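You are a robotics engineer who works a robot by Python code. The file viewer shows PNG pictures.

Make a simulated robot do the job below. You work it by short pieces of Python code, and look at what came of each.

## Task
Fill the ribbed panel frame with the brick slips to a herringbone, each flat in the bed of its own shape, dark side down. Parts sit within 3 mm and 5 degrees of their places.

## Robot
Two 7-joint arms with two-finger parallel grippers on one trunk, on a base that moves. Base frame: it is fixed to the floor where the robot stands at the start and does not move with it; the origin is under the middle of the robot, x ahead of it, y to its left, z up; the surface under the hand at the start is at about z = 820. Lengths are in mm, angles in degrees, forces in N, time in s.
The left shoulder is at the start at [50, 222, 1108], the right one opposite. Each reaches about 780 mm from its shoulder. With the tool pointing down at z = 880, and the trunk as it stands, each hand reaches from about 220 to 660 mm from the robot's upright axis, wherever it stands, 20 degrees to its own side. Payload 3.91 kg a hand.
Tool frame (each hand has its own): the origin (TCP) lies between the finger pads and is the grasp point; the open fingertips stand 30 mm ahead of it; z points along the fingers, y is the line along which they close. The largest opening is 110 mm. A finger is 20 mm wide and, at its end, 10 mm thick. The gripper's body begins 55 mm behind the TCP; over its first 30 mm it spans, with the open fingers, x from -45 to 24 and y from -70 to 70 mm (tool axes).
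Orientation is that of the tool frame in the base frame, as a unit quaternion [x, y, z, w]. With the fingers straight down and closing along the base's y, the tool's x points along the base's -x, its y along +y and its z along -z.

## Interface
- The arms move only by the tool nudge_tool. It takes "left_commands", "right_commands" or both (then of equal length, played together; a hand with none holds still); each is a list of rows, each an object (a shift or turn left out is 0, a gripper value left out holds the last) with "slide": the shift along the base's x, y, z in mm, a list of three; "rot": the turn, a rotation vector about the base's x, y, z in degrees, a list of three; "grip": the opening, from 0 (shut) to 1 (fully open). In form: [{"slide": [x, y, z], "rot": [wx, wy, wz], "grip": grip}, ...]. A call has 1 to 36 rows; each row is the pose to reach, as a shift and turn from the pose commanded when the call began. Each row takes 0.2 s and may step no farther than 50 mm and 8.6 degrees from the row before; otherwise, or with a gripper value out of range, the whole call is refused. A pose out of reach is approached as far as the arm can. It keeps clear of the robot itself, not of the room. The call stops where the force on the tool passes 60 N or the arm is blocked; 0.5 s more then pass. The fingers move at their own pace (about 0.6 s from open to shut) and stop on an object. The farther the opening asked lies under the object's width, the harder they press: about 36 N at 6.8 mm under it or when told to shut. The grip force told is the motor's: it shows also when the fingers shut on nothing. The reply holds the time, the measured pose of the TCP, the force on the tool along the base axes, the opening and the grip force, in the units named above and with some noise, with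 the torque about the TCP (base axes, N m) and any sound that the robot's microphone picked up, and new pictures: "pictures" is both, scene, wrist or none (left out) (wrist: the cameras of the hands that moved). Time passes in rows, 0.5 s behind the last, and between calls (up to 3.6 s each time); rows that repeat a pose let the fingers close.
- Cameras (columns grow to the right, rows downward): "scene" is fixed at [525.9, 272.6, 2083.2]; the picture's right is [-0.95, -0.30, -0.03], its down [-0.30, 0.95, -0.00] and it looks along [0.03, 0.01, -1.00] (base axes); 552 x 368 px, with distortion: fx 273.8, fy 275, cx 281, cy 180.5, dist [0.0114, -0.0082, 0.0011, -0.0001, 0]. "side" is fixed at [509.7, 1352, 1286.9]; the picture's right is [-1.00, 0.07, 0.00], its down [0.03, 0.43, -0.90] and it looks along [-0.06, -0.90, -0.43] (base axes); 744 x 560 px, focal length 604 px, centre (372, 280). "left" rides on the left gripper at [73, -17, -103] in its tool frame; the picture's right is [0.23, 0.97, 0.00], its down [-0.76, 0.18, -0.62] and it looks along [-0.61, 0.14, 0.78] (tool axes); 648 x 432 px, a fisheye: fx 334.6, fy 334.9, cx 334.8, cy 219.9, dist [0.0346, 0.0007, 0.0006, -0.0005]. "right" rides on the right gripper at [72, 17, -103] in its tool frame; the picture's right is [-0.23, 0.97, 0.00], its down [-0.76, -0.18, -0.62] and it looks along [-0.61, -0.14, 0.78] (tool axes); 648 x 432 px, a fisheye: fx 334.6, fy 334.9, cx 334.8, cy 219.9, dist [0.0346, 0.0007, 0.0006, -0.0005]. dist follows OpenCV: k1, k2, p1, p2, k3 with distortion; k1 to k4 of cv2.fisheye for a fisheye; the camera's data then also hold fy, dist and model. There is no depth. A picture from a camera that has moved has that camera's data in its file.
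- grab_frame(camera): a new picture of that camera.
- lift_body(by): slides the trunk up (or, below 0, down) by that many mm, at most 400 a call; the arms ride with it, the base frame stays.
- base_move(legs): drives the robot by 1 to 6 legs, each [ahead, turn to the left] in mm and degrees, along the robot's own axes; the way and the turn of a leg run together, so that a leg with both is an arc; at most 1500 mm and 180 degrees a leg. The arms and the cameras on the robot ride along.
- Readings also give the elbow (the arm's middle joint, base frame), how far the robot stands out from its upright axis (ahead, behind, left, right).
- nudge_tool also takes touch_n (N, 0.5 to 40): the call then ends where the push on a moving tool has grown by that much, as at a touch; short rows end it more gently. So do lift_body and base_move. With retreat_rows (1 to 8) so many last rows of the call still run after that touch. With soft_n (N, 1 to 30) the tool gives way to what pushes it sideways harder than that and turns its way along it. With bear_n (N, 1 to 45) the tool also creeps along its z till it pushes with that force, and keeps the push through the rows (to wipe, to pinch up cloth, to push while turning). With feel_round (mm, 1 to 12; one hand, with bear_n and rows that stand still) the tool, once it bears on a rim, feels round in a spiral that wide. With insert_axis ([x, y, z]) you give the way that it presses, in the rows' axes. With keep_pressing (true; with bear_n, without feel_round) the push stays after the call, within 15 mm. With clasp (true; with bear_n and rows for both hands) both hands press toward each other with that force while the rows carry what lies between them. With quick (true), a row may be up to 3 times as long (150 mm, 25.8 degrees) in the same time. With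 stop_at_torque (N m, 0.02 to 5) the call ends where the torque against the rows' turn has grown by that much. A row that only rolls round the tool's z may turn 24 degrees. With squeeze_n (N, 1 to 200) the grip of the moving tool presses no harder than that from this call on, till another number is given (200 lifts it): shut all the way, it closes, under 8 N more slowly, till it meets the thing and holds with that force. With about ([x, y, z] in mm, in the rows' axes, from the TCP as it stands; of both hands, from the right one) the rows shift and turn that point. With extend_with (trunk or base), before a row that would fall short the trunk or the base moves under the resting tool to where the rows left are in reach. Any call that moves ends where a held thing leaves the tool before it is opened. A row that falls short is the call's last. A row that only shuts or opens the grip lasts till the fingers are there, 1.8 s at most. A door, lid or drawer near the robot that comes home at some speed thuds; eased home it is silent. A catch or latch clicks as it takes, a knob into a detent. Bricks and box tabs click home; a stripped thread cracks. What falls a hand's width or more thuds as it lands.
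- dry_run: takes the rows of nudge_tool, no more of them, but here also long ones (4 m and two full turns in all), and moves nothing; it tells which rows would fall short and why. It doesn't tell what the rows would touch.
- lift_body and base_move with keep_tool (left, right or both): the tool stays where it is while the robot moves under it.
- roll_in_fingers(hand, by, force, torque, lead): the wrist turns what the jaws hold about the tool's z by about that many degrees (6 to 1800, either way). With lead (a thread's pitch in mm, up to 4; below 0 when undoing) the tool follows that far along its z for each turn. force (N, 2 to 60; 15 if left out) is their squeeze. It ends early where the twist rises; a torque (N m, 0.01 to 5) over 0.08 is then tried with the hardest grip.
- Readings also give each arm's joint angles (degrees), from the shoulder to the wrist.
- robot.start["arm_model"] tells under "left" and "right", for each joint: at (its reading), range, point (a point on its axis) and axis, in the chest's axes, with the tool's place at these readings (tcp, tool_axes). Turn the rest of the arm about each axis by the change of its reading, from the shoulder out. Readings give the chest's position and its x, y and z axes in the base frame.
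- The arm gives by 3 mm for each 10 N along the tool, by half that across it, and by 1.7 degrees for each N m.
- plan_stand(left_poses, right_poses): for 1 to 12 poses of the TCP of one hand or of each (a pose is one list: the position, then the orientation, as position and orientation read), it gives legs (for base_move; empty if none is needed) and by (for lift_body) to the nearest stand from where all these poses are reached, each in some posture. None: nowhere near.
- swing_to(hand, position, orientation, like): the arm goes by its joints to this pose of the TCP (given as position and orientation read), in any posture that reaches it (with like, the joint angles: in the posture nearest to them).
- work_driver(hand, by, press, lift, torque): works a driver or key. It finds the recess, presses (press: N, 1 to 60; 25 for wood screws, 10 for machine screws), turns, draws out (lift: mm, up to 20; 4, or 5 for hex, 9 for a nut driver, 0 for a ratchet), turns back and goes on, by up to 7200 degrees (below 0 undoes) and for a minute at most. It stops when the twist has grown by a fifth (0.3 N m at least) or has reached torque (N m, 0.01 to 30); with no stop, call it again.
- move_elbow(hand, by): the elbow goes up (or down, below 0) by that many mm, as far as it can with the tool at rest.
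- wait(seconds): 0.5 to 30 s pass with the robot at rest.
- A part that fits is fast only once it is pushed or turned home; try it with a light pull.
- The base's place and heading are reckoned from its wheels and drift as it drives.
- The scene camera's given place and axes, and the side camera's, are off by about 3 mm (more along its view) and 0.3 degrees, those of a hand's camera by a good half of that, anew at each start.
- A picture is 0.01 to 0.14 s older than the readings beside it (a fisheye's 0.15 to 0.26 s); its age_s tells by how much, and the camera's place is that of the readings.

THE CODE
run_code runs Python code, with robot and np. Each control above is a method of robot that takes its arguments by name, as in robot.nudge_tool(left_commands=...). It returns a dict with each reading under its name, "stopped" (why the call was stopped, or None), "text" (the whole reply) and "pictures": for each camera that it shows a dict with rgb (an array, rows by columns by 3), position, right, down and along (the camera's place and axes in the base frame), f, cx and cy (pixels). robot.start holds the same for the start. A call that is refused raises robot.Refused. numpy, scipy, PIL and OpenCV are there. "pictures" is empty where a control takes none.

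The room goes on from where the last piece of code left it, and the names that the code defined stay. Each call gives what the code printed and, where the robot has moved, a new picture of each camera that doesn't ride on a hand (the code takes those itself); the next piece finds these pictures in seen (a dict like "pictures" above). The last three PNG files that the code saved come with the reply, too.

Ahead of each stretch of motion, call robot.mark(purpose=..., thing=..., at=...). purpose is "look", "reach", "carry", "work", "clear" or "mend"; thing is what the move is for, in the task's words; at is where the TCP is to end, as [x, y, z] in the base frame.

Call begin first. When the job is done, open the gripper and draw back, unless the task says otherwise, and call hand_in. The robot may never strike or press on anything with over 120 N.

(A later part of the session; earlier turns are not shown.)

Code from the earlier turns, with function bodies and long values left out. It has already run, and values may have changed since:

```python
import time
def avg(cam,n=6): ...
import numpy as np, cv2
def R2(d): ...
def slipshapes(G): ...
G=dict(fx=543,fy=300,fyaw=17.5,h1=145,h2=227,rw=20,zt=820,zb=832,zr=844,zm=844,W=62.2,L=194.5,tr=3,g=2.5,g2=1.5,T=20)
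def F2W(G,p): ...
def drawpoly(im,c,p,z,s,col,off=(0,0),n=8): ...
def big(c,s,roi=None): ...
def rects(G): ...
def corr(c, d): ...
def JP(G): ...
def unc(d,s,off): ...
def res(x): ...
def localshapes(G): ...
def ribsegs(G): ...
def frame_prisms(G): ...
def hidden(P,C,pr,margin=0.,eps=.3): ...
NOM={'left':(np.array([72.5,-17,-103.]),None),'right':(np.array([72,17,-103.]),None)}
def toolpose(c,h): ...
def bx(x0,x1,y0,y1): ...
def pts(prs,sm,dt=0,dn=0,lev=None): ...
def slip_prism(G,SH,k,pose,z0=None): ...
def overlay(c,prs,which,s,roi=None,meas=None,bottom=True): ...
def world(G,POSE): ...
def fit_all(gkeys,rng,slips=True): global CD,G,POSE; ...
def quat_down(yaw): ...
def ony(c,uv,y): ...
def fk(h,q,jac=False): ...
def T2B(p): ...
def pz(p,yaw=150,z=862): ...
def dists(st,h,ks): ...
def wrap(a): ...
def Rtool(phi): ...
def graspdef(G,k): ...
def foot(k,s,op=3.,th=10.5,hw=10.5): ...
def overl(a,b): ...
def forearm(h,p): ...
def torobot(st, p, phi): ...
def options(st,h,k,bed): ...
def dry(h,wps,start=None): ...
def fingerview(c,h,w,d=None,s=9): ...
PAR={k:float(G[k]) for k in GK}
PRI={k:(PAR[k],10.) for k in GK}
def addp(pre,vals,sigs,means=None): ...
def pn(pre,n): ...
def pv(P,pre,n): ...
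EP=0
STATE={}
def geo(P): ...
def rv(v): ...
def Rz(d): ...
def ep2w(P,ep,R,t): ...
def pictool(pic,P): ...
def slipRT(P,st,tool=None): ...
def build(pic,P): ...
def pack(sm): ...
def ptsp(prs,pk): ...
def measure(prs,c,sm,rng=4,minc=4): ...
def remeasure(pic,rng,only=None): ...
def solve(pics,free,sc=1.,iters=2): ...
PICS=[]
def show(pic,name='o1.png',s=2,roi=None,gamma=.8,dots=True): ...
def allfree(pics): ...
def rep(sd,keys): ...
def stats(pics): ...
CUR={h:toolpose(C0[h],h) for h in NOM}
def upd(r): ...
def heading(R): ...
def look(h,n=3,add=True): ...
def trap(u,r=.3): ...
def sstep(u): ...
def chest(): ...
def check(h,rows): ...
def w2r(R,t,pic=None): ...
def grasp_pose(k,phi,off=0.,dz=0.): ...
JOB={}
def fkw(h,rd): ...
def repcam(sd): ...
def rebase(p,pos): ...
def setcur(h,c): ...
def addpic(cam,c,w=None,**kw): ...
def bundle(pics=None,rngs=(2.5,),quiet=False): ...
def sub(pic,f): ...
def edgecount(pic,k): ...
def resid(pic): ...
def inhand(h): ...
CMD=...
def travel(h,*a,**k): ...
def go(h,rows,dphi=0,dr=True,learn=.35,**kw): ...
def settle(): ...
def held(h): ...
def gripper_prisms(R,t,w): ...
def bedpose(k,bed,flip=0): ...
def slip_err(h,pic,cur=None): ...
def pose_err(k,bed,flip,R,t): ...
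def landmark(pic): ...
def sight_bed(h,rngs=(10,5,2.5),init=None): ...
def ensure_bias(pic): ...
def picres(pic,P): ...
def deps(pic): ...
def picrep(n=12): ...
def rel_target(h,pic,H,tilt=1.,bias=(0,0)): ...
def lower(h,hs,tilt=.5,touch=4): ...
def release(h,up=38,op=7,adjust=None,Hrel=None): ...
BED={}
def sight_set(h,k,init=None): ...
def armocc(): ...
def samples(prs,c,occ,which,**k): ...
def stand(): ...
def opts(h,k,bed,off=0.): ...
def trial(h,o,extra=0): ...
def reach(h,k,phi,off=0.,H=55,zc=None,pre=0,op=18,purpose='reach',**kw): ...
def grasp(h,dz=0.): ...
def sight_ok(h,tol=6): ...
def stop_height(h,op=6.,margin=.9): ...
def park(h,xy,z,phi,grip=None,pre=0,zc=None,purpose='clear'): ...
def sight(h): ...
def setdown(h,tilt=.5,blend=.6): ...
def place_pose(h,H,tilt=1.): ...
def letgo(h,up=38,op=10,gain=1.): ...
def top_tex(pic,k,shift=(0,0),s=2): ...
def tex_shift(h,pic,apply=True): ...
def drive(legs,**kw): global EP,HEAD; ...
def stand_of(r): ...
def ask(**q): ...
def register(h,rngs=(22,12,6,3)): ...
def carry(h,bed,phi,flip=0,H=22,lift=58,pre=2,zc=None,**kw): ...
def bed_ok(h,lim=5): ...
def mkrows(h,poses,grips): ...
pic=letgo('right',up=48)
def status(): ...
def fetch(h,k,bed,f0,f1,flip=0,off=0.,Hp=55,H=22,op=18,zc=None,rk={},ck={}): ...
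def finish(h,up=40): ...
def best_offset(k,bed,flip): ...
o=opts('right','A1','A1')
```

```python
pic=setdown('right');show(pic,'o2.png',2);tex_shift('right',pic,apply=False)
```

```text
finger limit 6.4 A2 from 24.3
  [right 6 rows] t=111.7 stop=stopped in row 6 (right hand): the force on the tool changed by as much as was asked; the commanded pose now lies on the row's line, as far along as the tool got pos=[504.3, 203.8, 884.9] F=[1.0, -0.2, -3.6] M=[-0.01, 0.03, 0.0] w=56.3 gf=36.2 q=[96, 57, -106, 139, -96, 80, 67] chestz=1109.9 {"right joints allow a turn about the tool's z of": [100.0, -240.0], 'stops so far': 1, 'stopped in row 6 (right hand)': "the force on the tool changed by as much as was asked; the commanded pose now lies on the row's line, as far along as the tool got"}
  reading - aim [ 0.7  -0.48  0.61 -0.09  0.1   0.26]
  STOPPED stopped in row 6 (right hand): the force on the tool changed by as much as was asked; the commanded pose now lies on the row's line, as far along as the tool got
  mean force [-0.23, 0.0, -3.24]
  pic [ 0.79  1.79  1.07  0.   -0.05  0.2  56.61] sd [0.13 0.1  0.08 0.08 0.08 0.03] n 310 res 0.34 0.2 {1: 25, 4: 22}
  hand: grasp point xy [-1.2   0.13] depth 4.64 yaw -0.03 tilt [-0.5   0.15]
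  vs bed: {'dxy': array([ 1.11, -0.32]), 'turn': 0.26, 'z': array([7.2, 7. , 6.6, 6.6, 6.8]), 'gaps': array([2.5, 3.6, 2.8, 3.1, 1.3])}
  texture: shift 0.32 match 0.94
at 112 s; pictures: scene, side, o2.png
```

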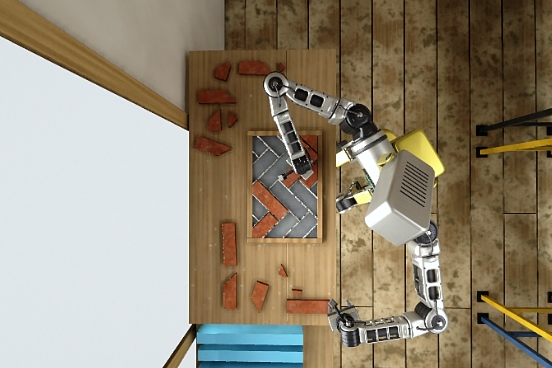

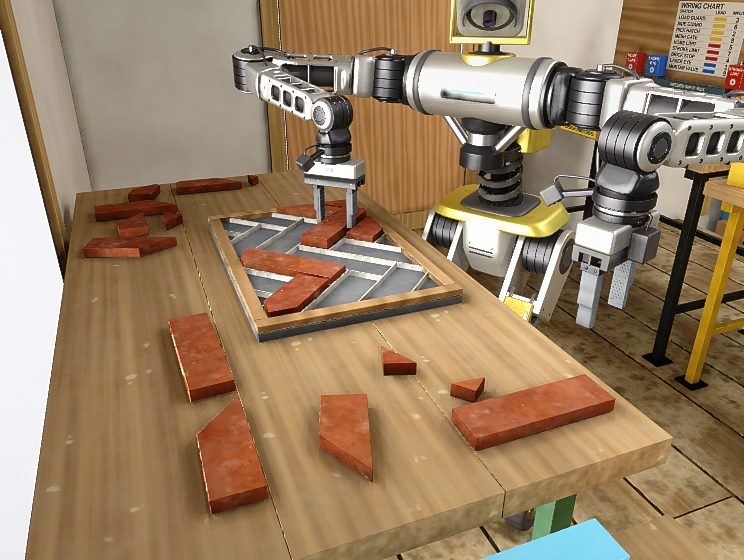

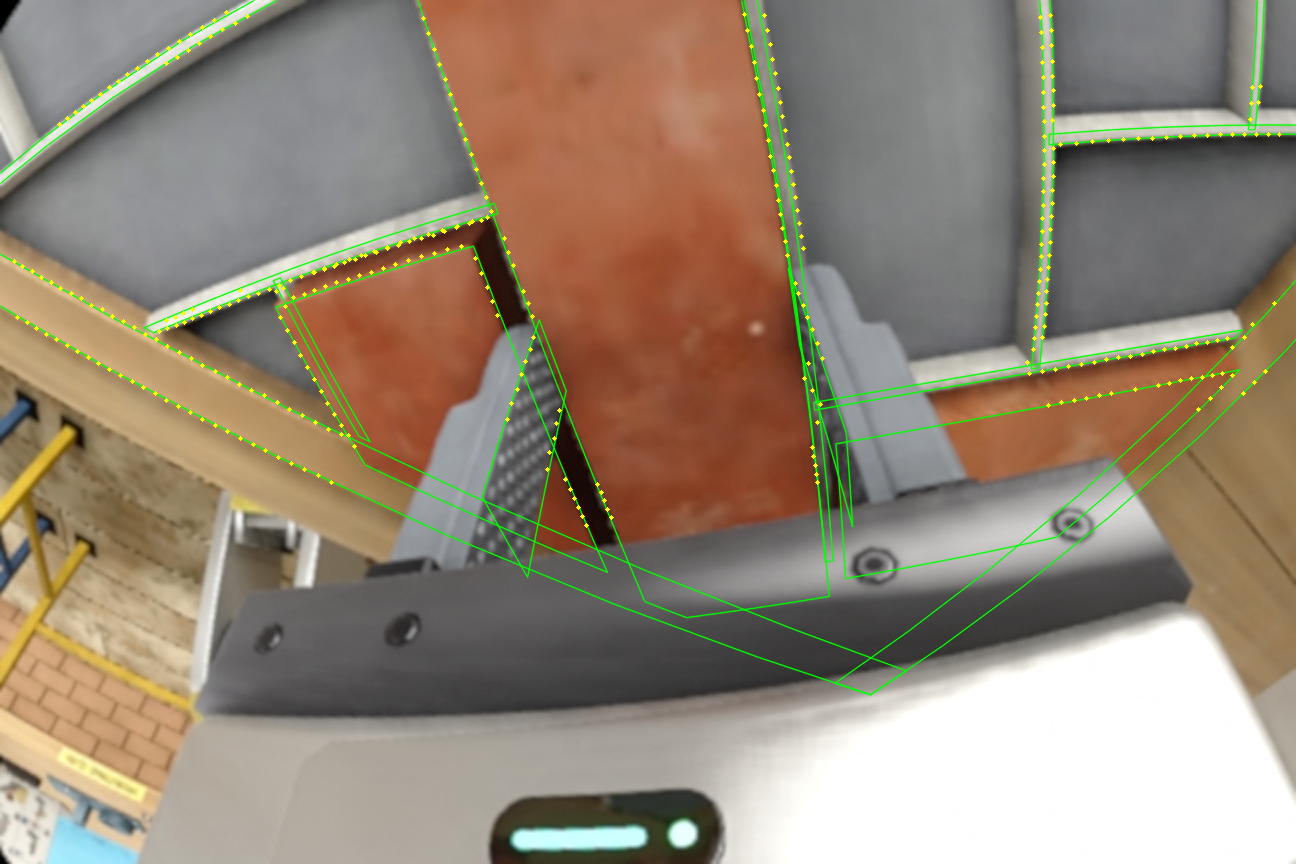

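```python
def letgo(h,up=38,op=10,gain=1.,dz=None):
    J=JOB[h];k=J['k'];pic=J['bpic'];e=slip_err(h,pic,CUR[h]);H=float(np.mean(e['z']));Hs=max(stop_height(h,margin=1.2)[0],0.7)
    R0,t0=CMD[h]
    d=np.r_[-e['dxy']*gain,min(0,Hs-H) if dz is None else dz];ep=pv(PAR,'ep%d'%EP,3);d=Rz(-ep[2])@d;tu=-e['turn'] if abs(e['turn'])>.2 else 0
    poses=[];gs=[]
    if np.linalg.norm(d[:2])<.5: d[:2]=0
    if np.linalg.norm(d)>.4 or tu:
        R0=Rz(tu)@R0;poses+=[(R0,t0+d*[1,1,.4]),(R0,t0+d)];gs+=[None,None];t0=t0+d
    poses+=[(R0,t0)];gs+=[J['w']+op]
    for a in(.08,.3,.62,.9,1): poses.append((R0,t0+[0,0,up*a]));gs.append(None)
    print('  last shift',d.round(2),round(tu,2))
    robot.mark(purpose='clear',thing='brick slip',at=[round(float(x),1) for x in poses[-1][1]])
    go(h,mkrows(h,poses,gs))
    xy,yaw=bedpose(k,J['bed'],J['flip'])
    key='b'+k;addp(key,[xy[0],xy[1],yaw,0,0,0],[3,3,3,1e-3,1e-3,1e-3]);STATE[k]=('bed',key,STATE[k][2]);BED[k]=(J['bed'],J['flip'])
    settle();return sight_set(h,k,init=pic)
pic=letgo('right',up=52,dz=-.5);show(pic,'o3.png',2)
ps=addpic('side',avg('side',3),s=1.,occ=armocc());remeasure(ps,2.5);show(ps,'o2.png',5.5,(195,190,475,350),dots=False)
```

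```text
last shift [-1.11  0.32 -0.5 ] -0.26
  [right 8 rows] t=114.4 stop=None pos=[503.9, 205.8, 937.2] F=[0.1, 0.9, 0.2] M=[0.03, -0.04, -0.02] w=66.7 gf=0.1 q=[103, 57, -99, 139, -85, 85, 66] chestz=1110.0 {"right joints allow a turn about the tool's z of": [100.0, -230.0], 'stops so far': 1}
  reading - aim [ 0.71  1.68  0.8  -0.1  -0.06 -0.15]
  pic [-0.06  1.17  0.46 -0.16 -0.22  0.19 66.83] res 0.28 0.22 {1: 38, 2: 2, 3: 2, 4: 38}
  lies flat-fit: {'dxy': array([-0.47, -0.7 ]), 'turn': -0.14, 'z': array([0., 0., 0., 0., 0.]), 'gaps': array([3.7, 2.6, 0.8, 2. , 2.8])}
  free fit: dz,tilt [ 0.98  0.01 -0.34] sd [0.67 0.94 1.64]
at 115 s; pictures: scene, side, o3.png, o2.png
```

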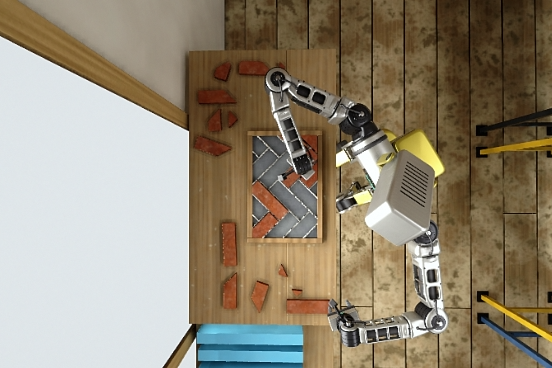

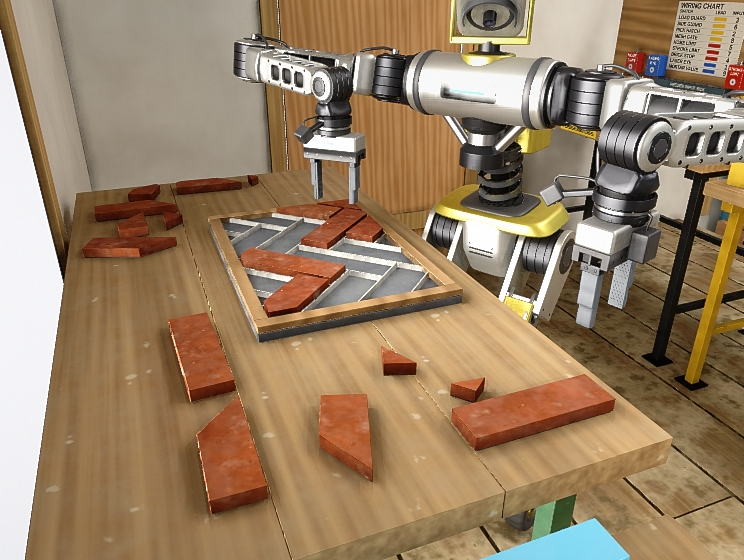

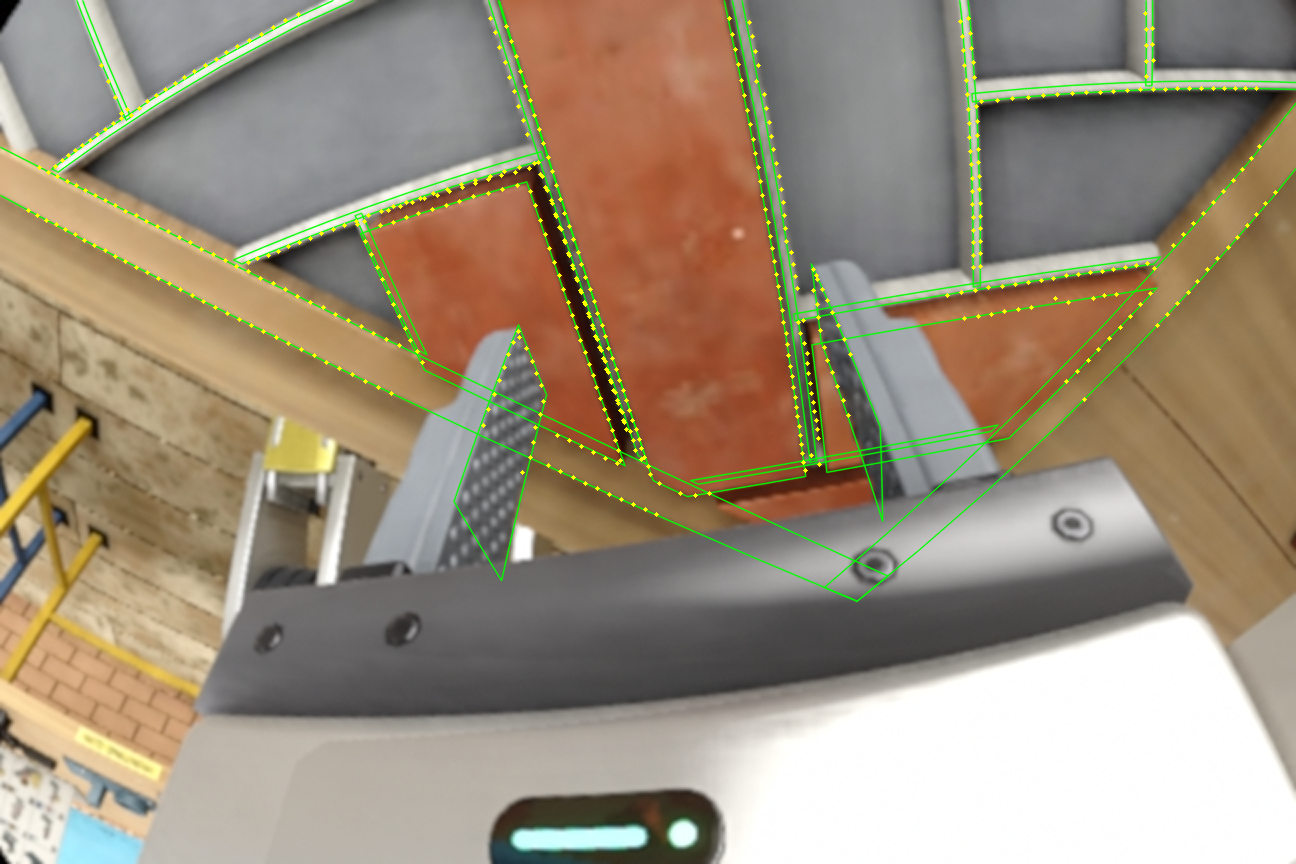

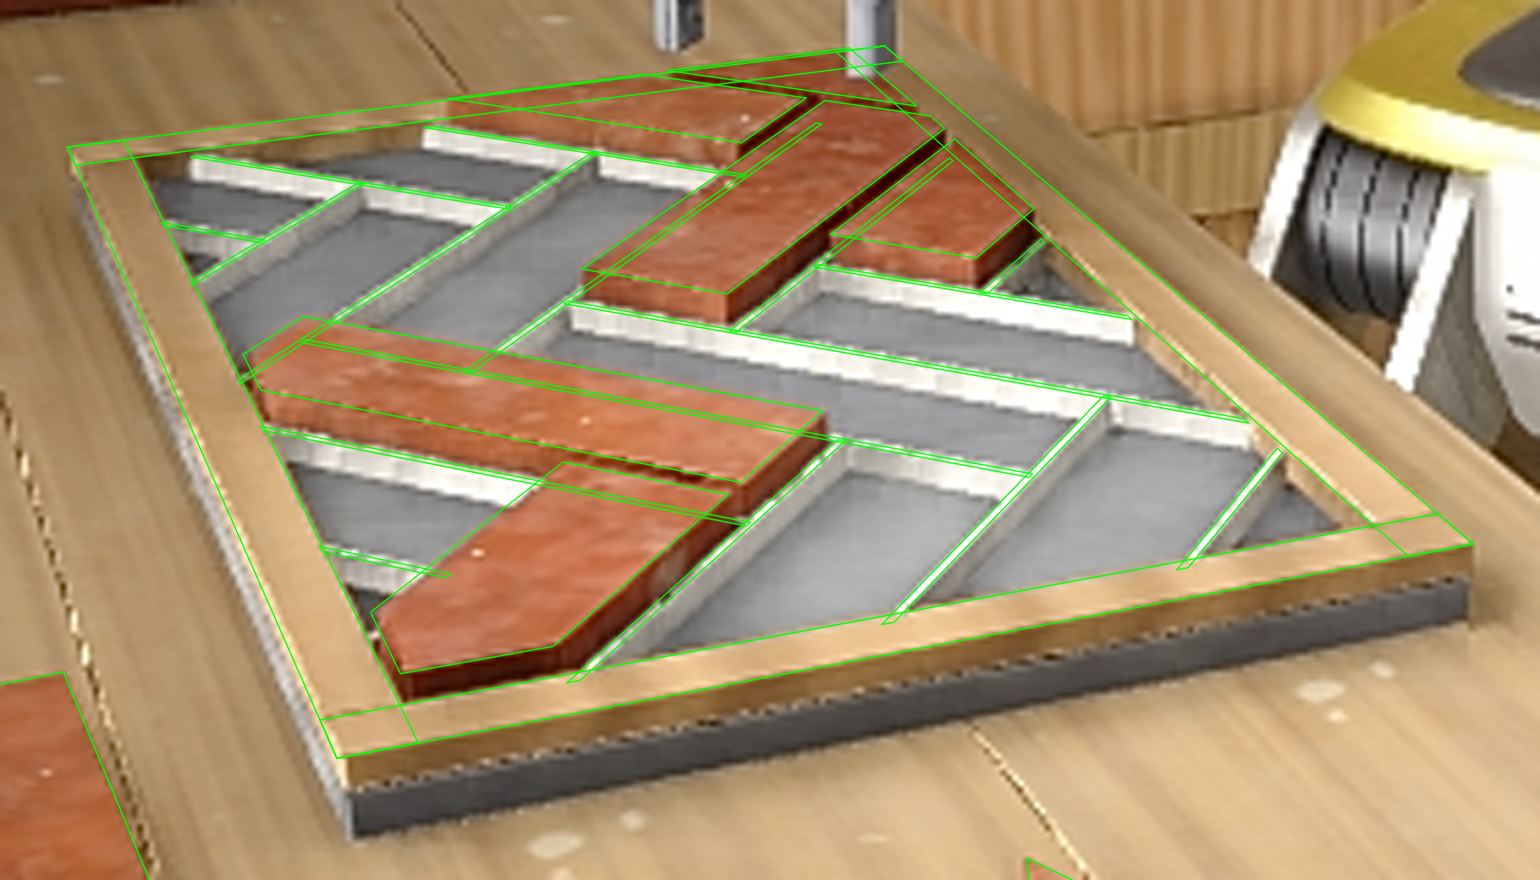

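```python
o=opts('right','C1','C1');print(trial('right',o[0]))
fetch('right','C1','C1',15,243,H=20,Hp=60);finish('right',up=45)
```

```text
right C1 -> C1 dist [491, 452] robot frame [array([ 235., -677.]), array([403.,  60.])] now 62
    flip 0 phi 14 -> 243  roll 5 -> 121  total 276
    flip 0 phi -166 -> 63  roll -175 -> -59  total 456
(19, 'every row is in reach')
  [right 17 rows] t=118.5 stop=None pos=[832.3, -171.2, 921.4] F=[0.1, -0.7, 0.0] M=[-0.04, 0.03, 0.0] w=74.3 gf=0.0 q=[101, 105, -96, 75, -94, 94, 4] chestz=1106.9 {"right joints allow a turn about the tool's z of": [170.0, -170.0], 'stops so far': 1}
  reading - aim [-2.39  0.3   0.56 -0.13  0.1  -0.23]
  slip C1 moved by [-1.71 -0.42  0.2 ] pic [ 0.87  1.24 -1.34  0.05 -0.03 -0.21 74.43] edges {0: 11, 1: 1, 2: 5, 3: 36, 4: 16} res 0.17 with ['B1', 'C2', 'C1', 'A-2']
  [right 7 rows] t=121.3 stop=None pos=[833.6, -170.8, 862.4] F=[1.3, -0.2, -0.7] M=[-0.05, 0.01, -0.02] w=56.7 gf=35.9 q=[97, 104, -105, 73, -89, 81, 3] chestz=1106.8 {'left_mean force': [0.03, -0.21, -0.28], 'right_mean force': [0.3, 0.0, 0.44], "right joints allow a turn about the tool's z of": [170.0, -170.0], 'stops so far': 1}
  reading - aim [-1.61  1.25  0.33 -0.05 -0.15 -0.13]
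  width 56.7 of 56.6 force 35.9
  expected: grasp point xy [ 0.23 -0.99] depth 6.37 yaw 0.08 tilt [0.21 0.11]
  seen:     grasp point xy [ 0.48 -0.03] depth 5.66 yaw 0.11 tilt [0.18 0.13] {0: 3, 3: 27, 4: 5} 0.13 w 56.74
  [right 36 rows] t=129.0 stop=None pos=[405.1, 452.0, 898.3] F=[0.6, -0.7, -3.3] M=[-0.01, 0.0, -0.02] w=56.7 gf=36.1 q=[93, 4, -97, 87, -87, 83, -112] chestz=1111.0 {"right joints allow a turn about the tool's z of": [310.0, -60.0], 'stops so far': 1}
  reading - aim [ 1.16  0.85  0.25 -0.02  0.26 -0.12]
  pic [-2.33 -2.76  0.61  0.12  0.01  0.21 56.99] sd [0.13 0.2  0.22 0.1  0.07 0.04] n 319 res 0.4 0.12 {0: 16, 1: 5, 3: 26, 4: 5}
  hand: grasp point xy [0.24 0.2 ] depth 5.38 yaw 0.14 tilt [0.01 0.35]
  vs bed: {'dxy': array([-1.09, -1.84]), 'turn': -0.07, 'z': array([20.8, 20.2, 20.1, 19.9, 21. ]), 'gaps': array([ 2.7, -0. ,  0.7,  2.9,  3. ])}
  finger limit -5.0 rib2 from 20.4
  [right 7 rows] t=131.5 stop=stopped in row 7 (right hand): the force on the tool changed by as much as was asked; the commanded pose now lies on the row's line, as far along as the tool got pos=[405.3, 453.3, 880.0] F=[-0.1, -0.4, -3.0] M=[0.0, 0.0, 0.03] w=56.7 gf=36.1 q=[91, 4, -99, 86, -88, 81, -113] chestz=1110.9 {"right joints allow a turn about the tool's z of": [280.0, -50.0], 'stops so far': 1, 'stopped in row 7 (right hand)': "the force on the tool changed by as much as was asked; the commanded pose now lies on the row's line, as far along as the tool got"}
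  reading - aim [-0.35 -0.32  0.64  0.21  0.12 -0.17]
  STOPPED stopped in row 7 (right hand): the force on the tool changed by as much as was asked; the commanded pose now lies on the row's line, as far along as the tool got
  mean force [0.97, -1.59, -2.05]
  pic [-0.79 -1.58  0.36  0.2   0.06 -0.1  56.89] sd [0.09 0.13 0.16 0.11 0.07 0.03] n 296 res 0.18 0.14 {0: 15, 1: 4, 3: 26, 4: 5}
  hand: grasp point xy [0.13 0.25] depth 5.31 yaw 0.18 tilt [0.05 0.36]
  vs bed: {'dxy': array([0.88, 0.89]), 'turn': 0.05, 'z': array([2.3, 2.4, 2.4, 2.7, 2.5]), 'gaps': array([3.2, 2.7, 4.1, 2.5, 0.9])}
  last shift [-0.88 -0.89 -1.76] 0
  [right 8 rows] t=134.0 stop=None pos=[405.9, 452.8, 924.6] F=[0.0, 0.5, -0.7] M=[0.02, 0.0, -0.02] w=66.5 gf=0.0 q=[95, 4, -95, 86, -84, 86, -113] chestz=1111.0 {"right joints allow a turn about the tool's z of": [290.0, -60.0], 'stops so far': 1}
  reading - aim [ 1.48  0.39  1.36 -0.35 -0.08  0.  ]
  pic [-3.29 -1.38  0.98 -0.09 -0.11  0.09 66.87] res 0.28 0.08 {0: 23, 2: 9, 3: 38, 4: 17}
  lies flat-fit: {'dxy': array([-0.13,  0.65]), 'turn': -0.14, 'z': array([0., 0., 0., 0., 0.]), 'gaps': array([2.4, 1.6, 3.4, 3.1, 1. ])}
  free fit: dz,tilt [-0.18 -0.27 -0.13] sd [0.38 0.7  0.82]
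at 135 s; pictures: scene, side, o1.png, o2.png, o3.png
```

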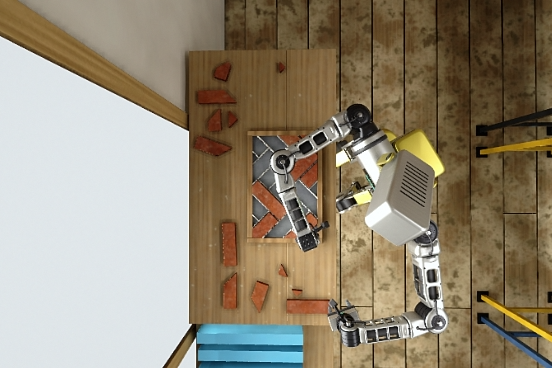

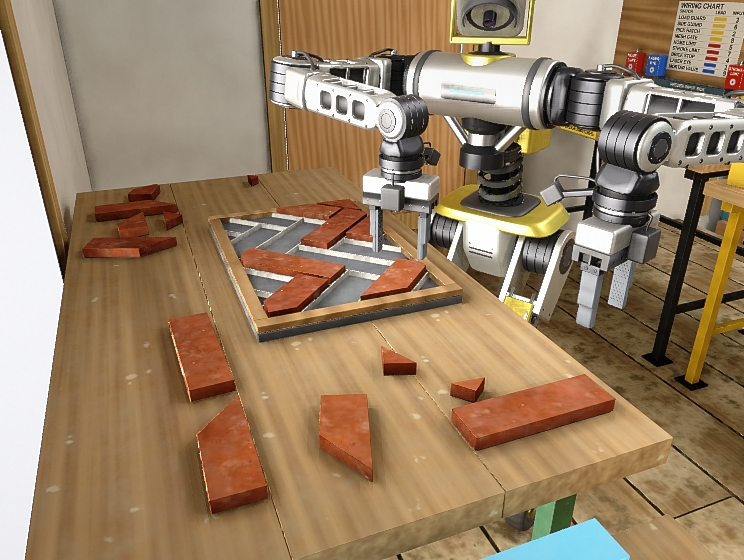

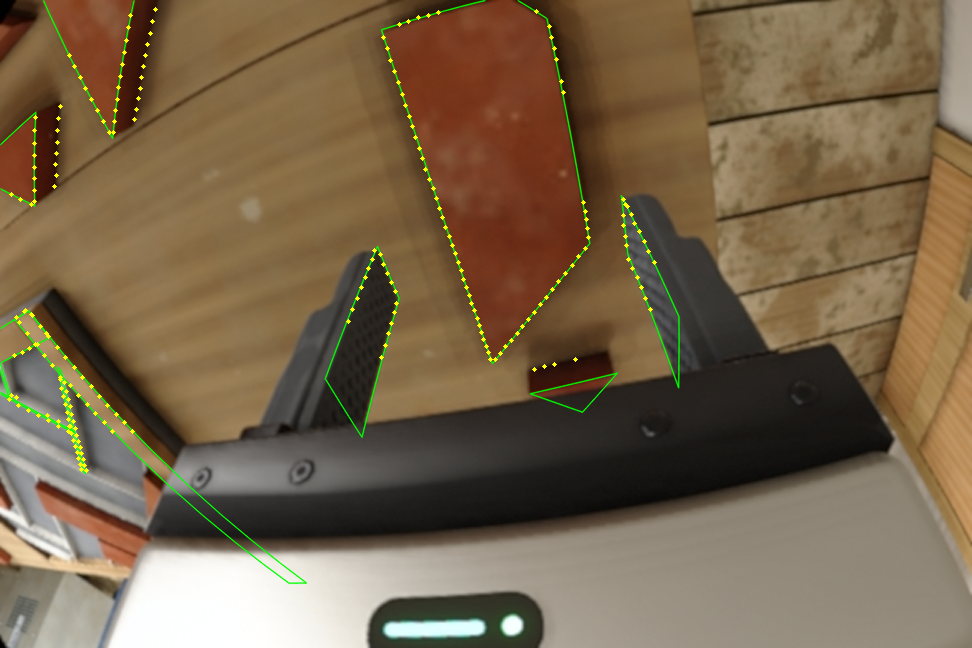

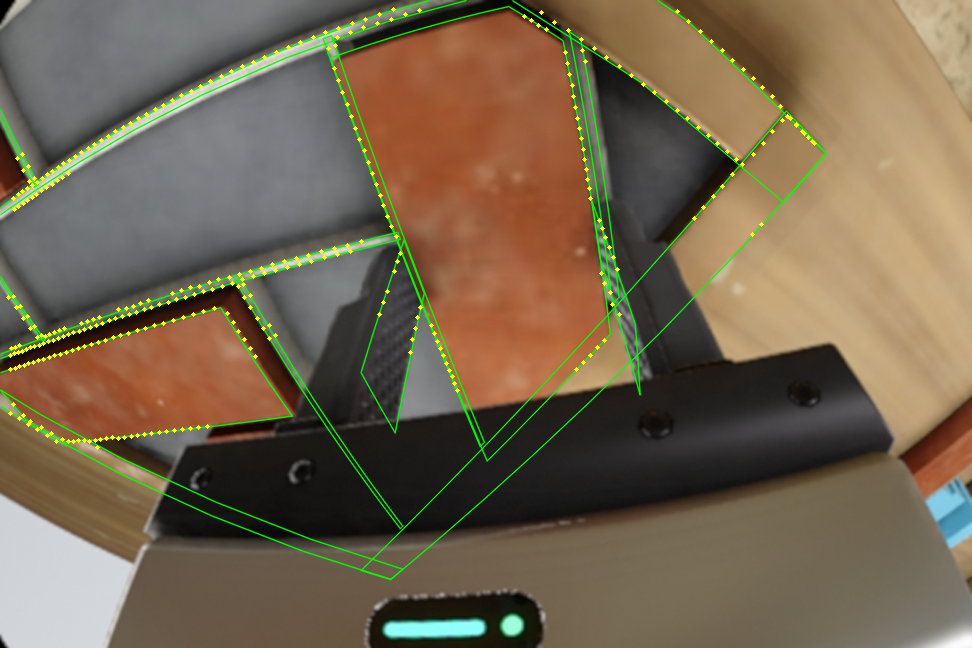

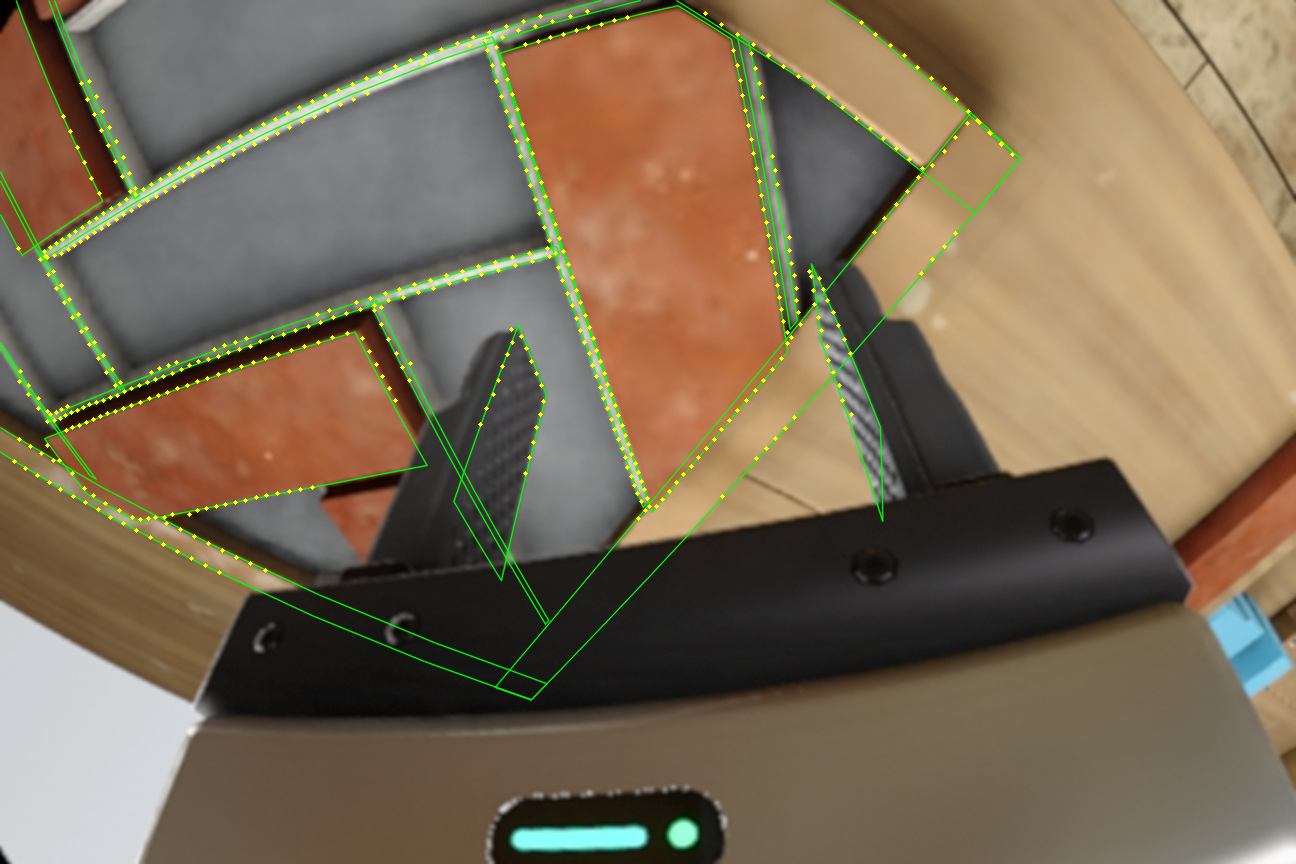

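```python
t=time.time();sd=bundle(rngs=(2.5,));picrep(14);status();print(time.time()-t,pv(PAR,'ep1',3))
o=opts('right','C2','C2');print(trial('right',o[0]))
SH=geo(PAR)[1]
def crowd(k,op):
    v=pv(PAR,STATE[k][1],3);G.update(geo(PAR)[0]);SH=geo(PAR)[1]
    for m in np.arange(0,30,1.):
        bad=[j for j,s in STATE.items() if j!=k and s[0]=='table' and any(overl(foot(STATE[k][2],sg,op=op/2+m,hw=10+m)@R2(v[2]).T+v[:2],SH[s[2]]@R2(PAR[s[1]+'_2']).T+pv(PAR,s[1],2)) for sg in(1,-1))]
        if bad: return m,bad
    return 30,[]
print({k:crowd(k,18) for k,s in STATE.items() if s[0]=='table'})
```

```text
{'fx': (538.47, 0.34), 'fy': (303.13, 0.34), 'fyaw': (17.7, 0.04), 'h1': (147.19, 0.11), 'h2': (229.49, 0.17), 'rw': (21.63, 0.03), 'zt': (819.75, 0.28), 'zb': (835.91, 0.27), 'zr': (842.71, 0.27), 'zm': (845.16, 0.27), 'W': (64.92, 0.05), 'L': (201.64, 0.16), 'tr': (2.75, 0.04), 'g': (4.15, 0.02), 'g2': (1.56, 0.06), 'T': (17.85, 0.08), 'o1': (75.11, 0.07), 'o2': (12.24, 0.05)}
scene [ 0.99  0.7   4.31 -0.07  0.2   0.1 ] [2.55, 2.29, 1.37, 0.1, 0.12, 0.06]
side [ 1.82  2.06 -2.26 -0.13  0.09  0.06] [0.95, 0.45, 1.0, 0.02, 0.04, 0.03]
left [ 1.02  0.86 -3.34 -0.2   0.12 -0.  ] [0.14, 0.23, 0.24, 0.06, 0.05, 0.05]
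right [-0.52 -0.24 -0.44 -0.08  0.09 -0.12] [0.11, 0.17, 0.2, 0.04, 0.04, 0.05]
p30 right [ 1.14 -1.89 -0.62  0.04  0.04 -0.03 56.58] [-0.09 -0.12] 0.17 cam-read [-0.2 -0.8 -0. ]
p31 right [ 0.02 -1.07 -0.26  0.06  0.05 -0.07 66.99] [ 0.13 -0.08] 0.24 cam-read [-0.5 -0.4  0.7]
p32 right [ 0.09 -1.81 -0.35 -0.03 -0.11  0.02 74.85] [ 0.   -0.03] 0.18 cam-read [ 0.5 -1.3 -0.2]
p34 right [ 1.01  0.87 -0.46  0.11  0.13 -0.07 56.7 ] [-0.08  0.  ] 0.31 cam-read [1.2 0.1 0.8]
p35 right [ 0.69  1.38  0.23  0.16  0.14 -0.02 56.56] [-0.15  0.05] 0.44 cam-read [1.4 1.2 0.4]
p36 right [ 0.71  0.51  0.02  0.17  0.17 -0.12 66.74] [0.17 0.03] 0.33 cam-read [ 0.8  0.  -0.4]
p37 right [-0.02  0.53 -1.32 -0.05 -0.01  0.04 74.85] [0.   0.05] 0.18 cam-read [ 0.1 -0.3 -0.5]
p39 right [ 0.12  1.96  0.5  -0.04 -0.1   0.15 56.64] [ 0.18 -0.02] 0.23 cam-read [-0.7  1.3  1.7]
p40 right [ 0.57  1.76  0.94  0.02 -0.09  0.1  56.64] [ 0.15 -0.05] 0.28 cam-read [0.8 0.6 0.5]
p41 right [-0.22  1.04  0.34 -0.11 -0.21  0.03 66.86] [0.37 0.06] 0.26 cam-read [-1.  -0.1 -0. ]
p43 right [ 0.53  1.03 -1.    0.03 -0.06 -0.24 74.45] [0.29 0.07] 0.23 cam-read [ 1.4  0.4 -1.7]
p45 right [-2.12 -2.56  0.24  0.09  0.02  0.21 56.98] [ 0.27 -0.04] 0.28 cam-read [-0.1 -0.7 -0. ]
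p46 right [-0.43 -1.58  0.26  0.2   0.12 -0.11 56.9 ] [-0.03 -0.06] 0.15 cam-read [0.9 0.4 0.9]
p47 right [-2.91 -1.45  1.03 -0.05 -0.06  0.06 66.9 ] [0.21 0.01] 0.21 cam-read [-2.7 -0.8  0.5]
D-1 in D0 off 0.8 [-0.75 -0.36] turn 0.06 gaps [3.4 2.3 2.1 1.4]
A2 in A2 off 0.5 [0.14 0.5 ] turn -0.23 gaps [2.1 2.6 1.6 2.7]
C1 in C1 off 0.7 [0.12 0.73] turn -0.12 gaps [2.4 1.8 3.4 2.8 0.9]
C-1 in C-1 off 0.3 [-0.    0.27] turn -0.14 gaps [2.5 2.9 2.8 1.3 1.3]
B-1 in B-1 off 1.0 [-0.94  0.4 ] turn 0.02 gaps [2.8 1.8 2.7 3.8 2.3]
D1 in D1 off 1.4 [ 0.67 -1.19] turn 0.23 gaps [3.3 1.6 0.1]
A1 in A1 off 1.0 [-0.6  -0.74] turn -0.26 gaps [3.6 2.2 0.5 1.7 2.5]
17.15192461013794 [-1.94887482  0.72186974  0.25881609]
right C2 -> C2 dist [491, 470] robot frame [array([ 437., -525.]), array([382., 111.])] now 242
    flip 0 phi 107 -> 63  roll 67 -> -63  total 180
    flip 0 phi -73 -> 243  roll -113 -> 117  total 632
(19, 'every row is in reach')
{'A0': (30, []), 'C0': (30, []), 'D0': (30, []), 'B2': (30, []), 'C-2': (np.float64(0.0), ['B0']), 'B0': (np.float64(20.0), ['C-2']), 'A-1': (np.float64(23.0), ['B-2']), 'B-2': (np.float64(17.0), ['C2']), 'C2': (np.float64(18.0), ['B-2']), 'B1': (np.float64(10.0), ['B-2']), 'D-2': (30, []), 'A-2': (30, [])}
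at 135 s; pictures: scene, side
```

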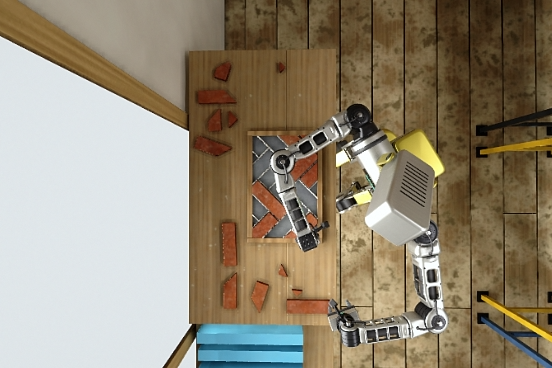

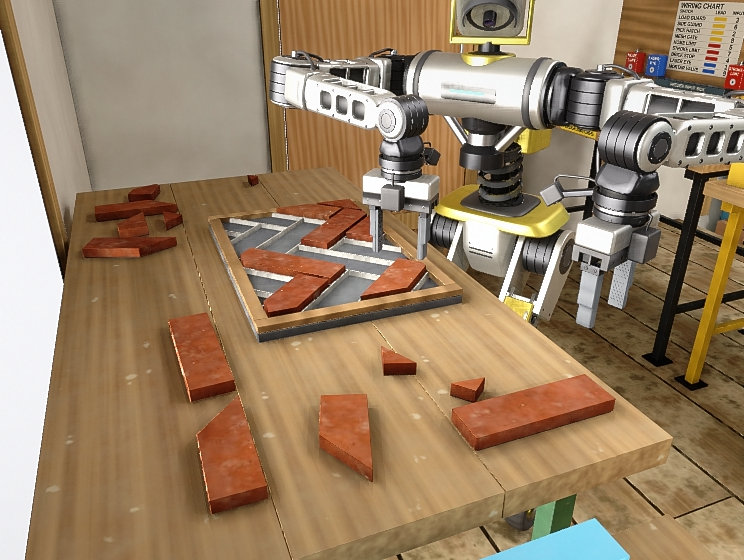

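```python
_addpic=addpic
def addpic(cam,c,w=None,**kw):
    pic=_addpic(cam,c,w,**kw)
    if cam in NOM:
        d=.5*(pic['campos']-pic['tool'][1])
        for i in range(3): f=pic['id']+'_%d'%i;PAR[f]=float(d[i]);PRI[f]=(float(d[i]),1. if i<2 else .55)
    return pic
fetch('right','C2','C2',107,63,H=22,Hp=50);finish('right')
```

```text
[right 23 rows] t=139.5 stop=None pos=[858.7, 79.7, 913.2] F=[-0.5, -0.4, 0.2] M=[0.02, -0.02, 0.02] w=56.5 gf=0.1 q=[95, 74, -98, 74, -88, 87, -60] chestz=1111.5 {"right joints allow a turn about the tool's z of": [230.0, -110.0], 'stops so far': 1}
  reading - aim [1.8  1.12 2.2  0.21 0.28 0.21]
  slip C2 moved by [2.1  0.06 0.06] pic [-1.12  2.21  0.3   0.05  0.1   0.08 56.81] edges {0: 12, 1: 18, 2: 26} res 0.34 with ['B1', 'C2', 'B-2']
  [right 7 rows] t=142.3 stop=None pos=[857.1, 78.0, 860.4] F=[0.2, -0.8, 0.0] M=[0.0, -0.01, 0.02] w=37.3 gf=34.8 q=[89, 74, -102, 73, -86, 78, -60] chestz=1113.9 {'left_mean force': [0.27, -0.02, -0.11], 'right_mean force': [0.11, -0.24, -0.08], "right joints allow a turn about the tool's z of": [230.0, -110.0], 'stops so far': 1}
  reading - aim [-1.22  0.82  0.5   0.16  0.45 -0.09]
  width 37.3 of 37.9 force 34.8
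  expected: grasp point xy [-1.01 -1.92] depth 6.91 yaw 0.16 tilt [-0.34  0.19]
  seen:     grasp point xy [0.05 0.28] depth 6.89 yaw -0.09 tilt [-0.1   0.19] {0: 14, 1: 6, 2: 19} 0.33 w 37.56
  [right 23 rows] t=147.2 stop=None pos=[348.6, 465.6, 900.4] F=[-0.3, -0.2, -0.5] M=[0.02, 0.0, 0.01] w=37.3 gf=34.9 q=[94, -5, -98, 83, -85, 82, 72] chestz=1112.8 {"right joints allow a turn about the tool's z of": [100.0, -240.0], 'stops so far': 1}
  reading - aim [-1.6  -1.74  1.54  0.35  0.08  0.04]
  pic [ 0.36  0.87 -0.62  0.13  0.05  0.21 37.82] sd [0.15 0.15 0.23 0.1  0.09 0.07] n 170 res 0.14 0.35 {0: 14, 1: 8, 2: 35}
  hand: grasp point xy [0.67 0.13] depth 7.46 yaw -0.28 tilt [0.15 0.52]
  vs bed: {'dxy': array([-1.12, -0.18]), 'turn': 0.1, 'z': array([23.8, 23.6, 23.4]), 'gaps': array([0.4, 3.6, 1.3])}
  finger limit 8.3 C1 from 23.6
  [right 5 rows] t=149.2 stop=None pos=[348.8, 466.6, 885.4] F=[0.7, 0.4, 3.0] M=[-0.08, -0.09, 0.04] w=37.3 gf=34.3 q=[92, -6, -100, 82, -86, 81, 72] chestz=1112.8 {"right joints allow a turn about the tool's z of": [100.0, -240.0], 'stops so far': 1}
  reading - aim [-1.28 -0.04  0.33  0.09  0.09 -0.18]
  mean force [-0.16, -0.48, 2.69]
  pic [ 1.58  0.57  0.38  0.14 -0.03  0.25 37.83] sd [0.13 0.13 0.21 0.1  0.09 0.07] n 168 res 0.18 0.34 {0: 14, 1: 8, 2: 35}
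  hand: grasp point xy [0.58 0.18] depth 7.42 yaw -0.38 tilt [-0.05  0.65]
  vs bed: {'dxy': array([0.68, 0.04]), 'turn': -0.28, 'z': array([9.2, 9.8, 9.1]), 'gaps': array([2.1, 2. , 1.6])}
  last shift [-0.68 -0.04 -0.73] 0.28
  [right 8 rows] t=151.9 stop=None pos=[349.0, 466.6, 924.4] F=[-0.6, 0.4, 0.7] M=[0.0, 0.01, -0.05] w=48.4 gf=0.0 q=[96, -6, -96, 82, -83, 85, 72] chestz=1112.8 {"right joints allow a turn about the tool's z of": [100.0, -240.0], 'stops so far': 1}
  reading - aim [-0.4  -0.    0.06  0.11 -0.17  0.11]
  pic [-0.14  0.15  0.47  0.15 -0.12  0.26 48.71] res 0.24 0.32 {0: 13, 1: 19, 2: 14}
  lies flat-fit: {'dxy': array([0.68, 0.59]), 'turn': 0.14, 'z': array([0., 0., 0.]), 'gaps': array([2.3, 2.4, 1.1])}
  free fit: dz,tilt [ 1.44 -0.16  0.42] sd [1.18 1.16 1.78]
at 152 s; pictures: scene, side, o1.png, o2.png, o3.png
```

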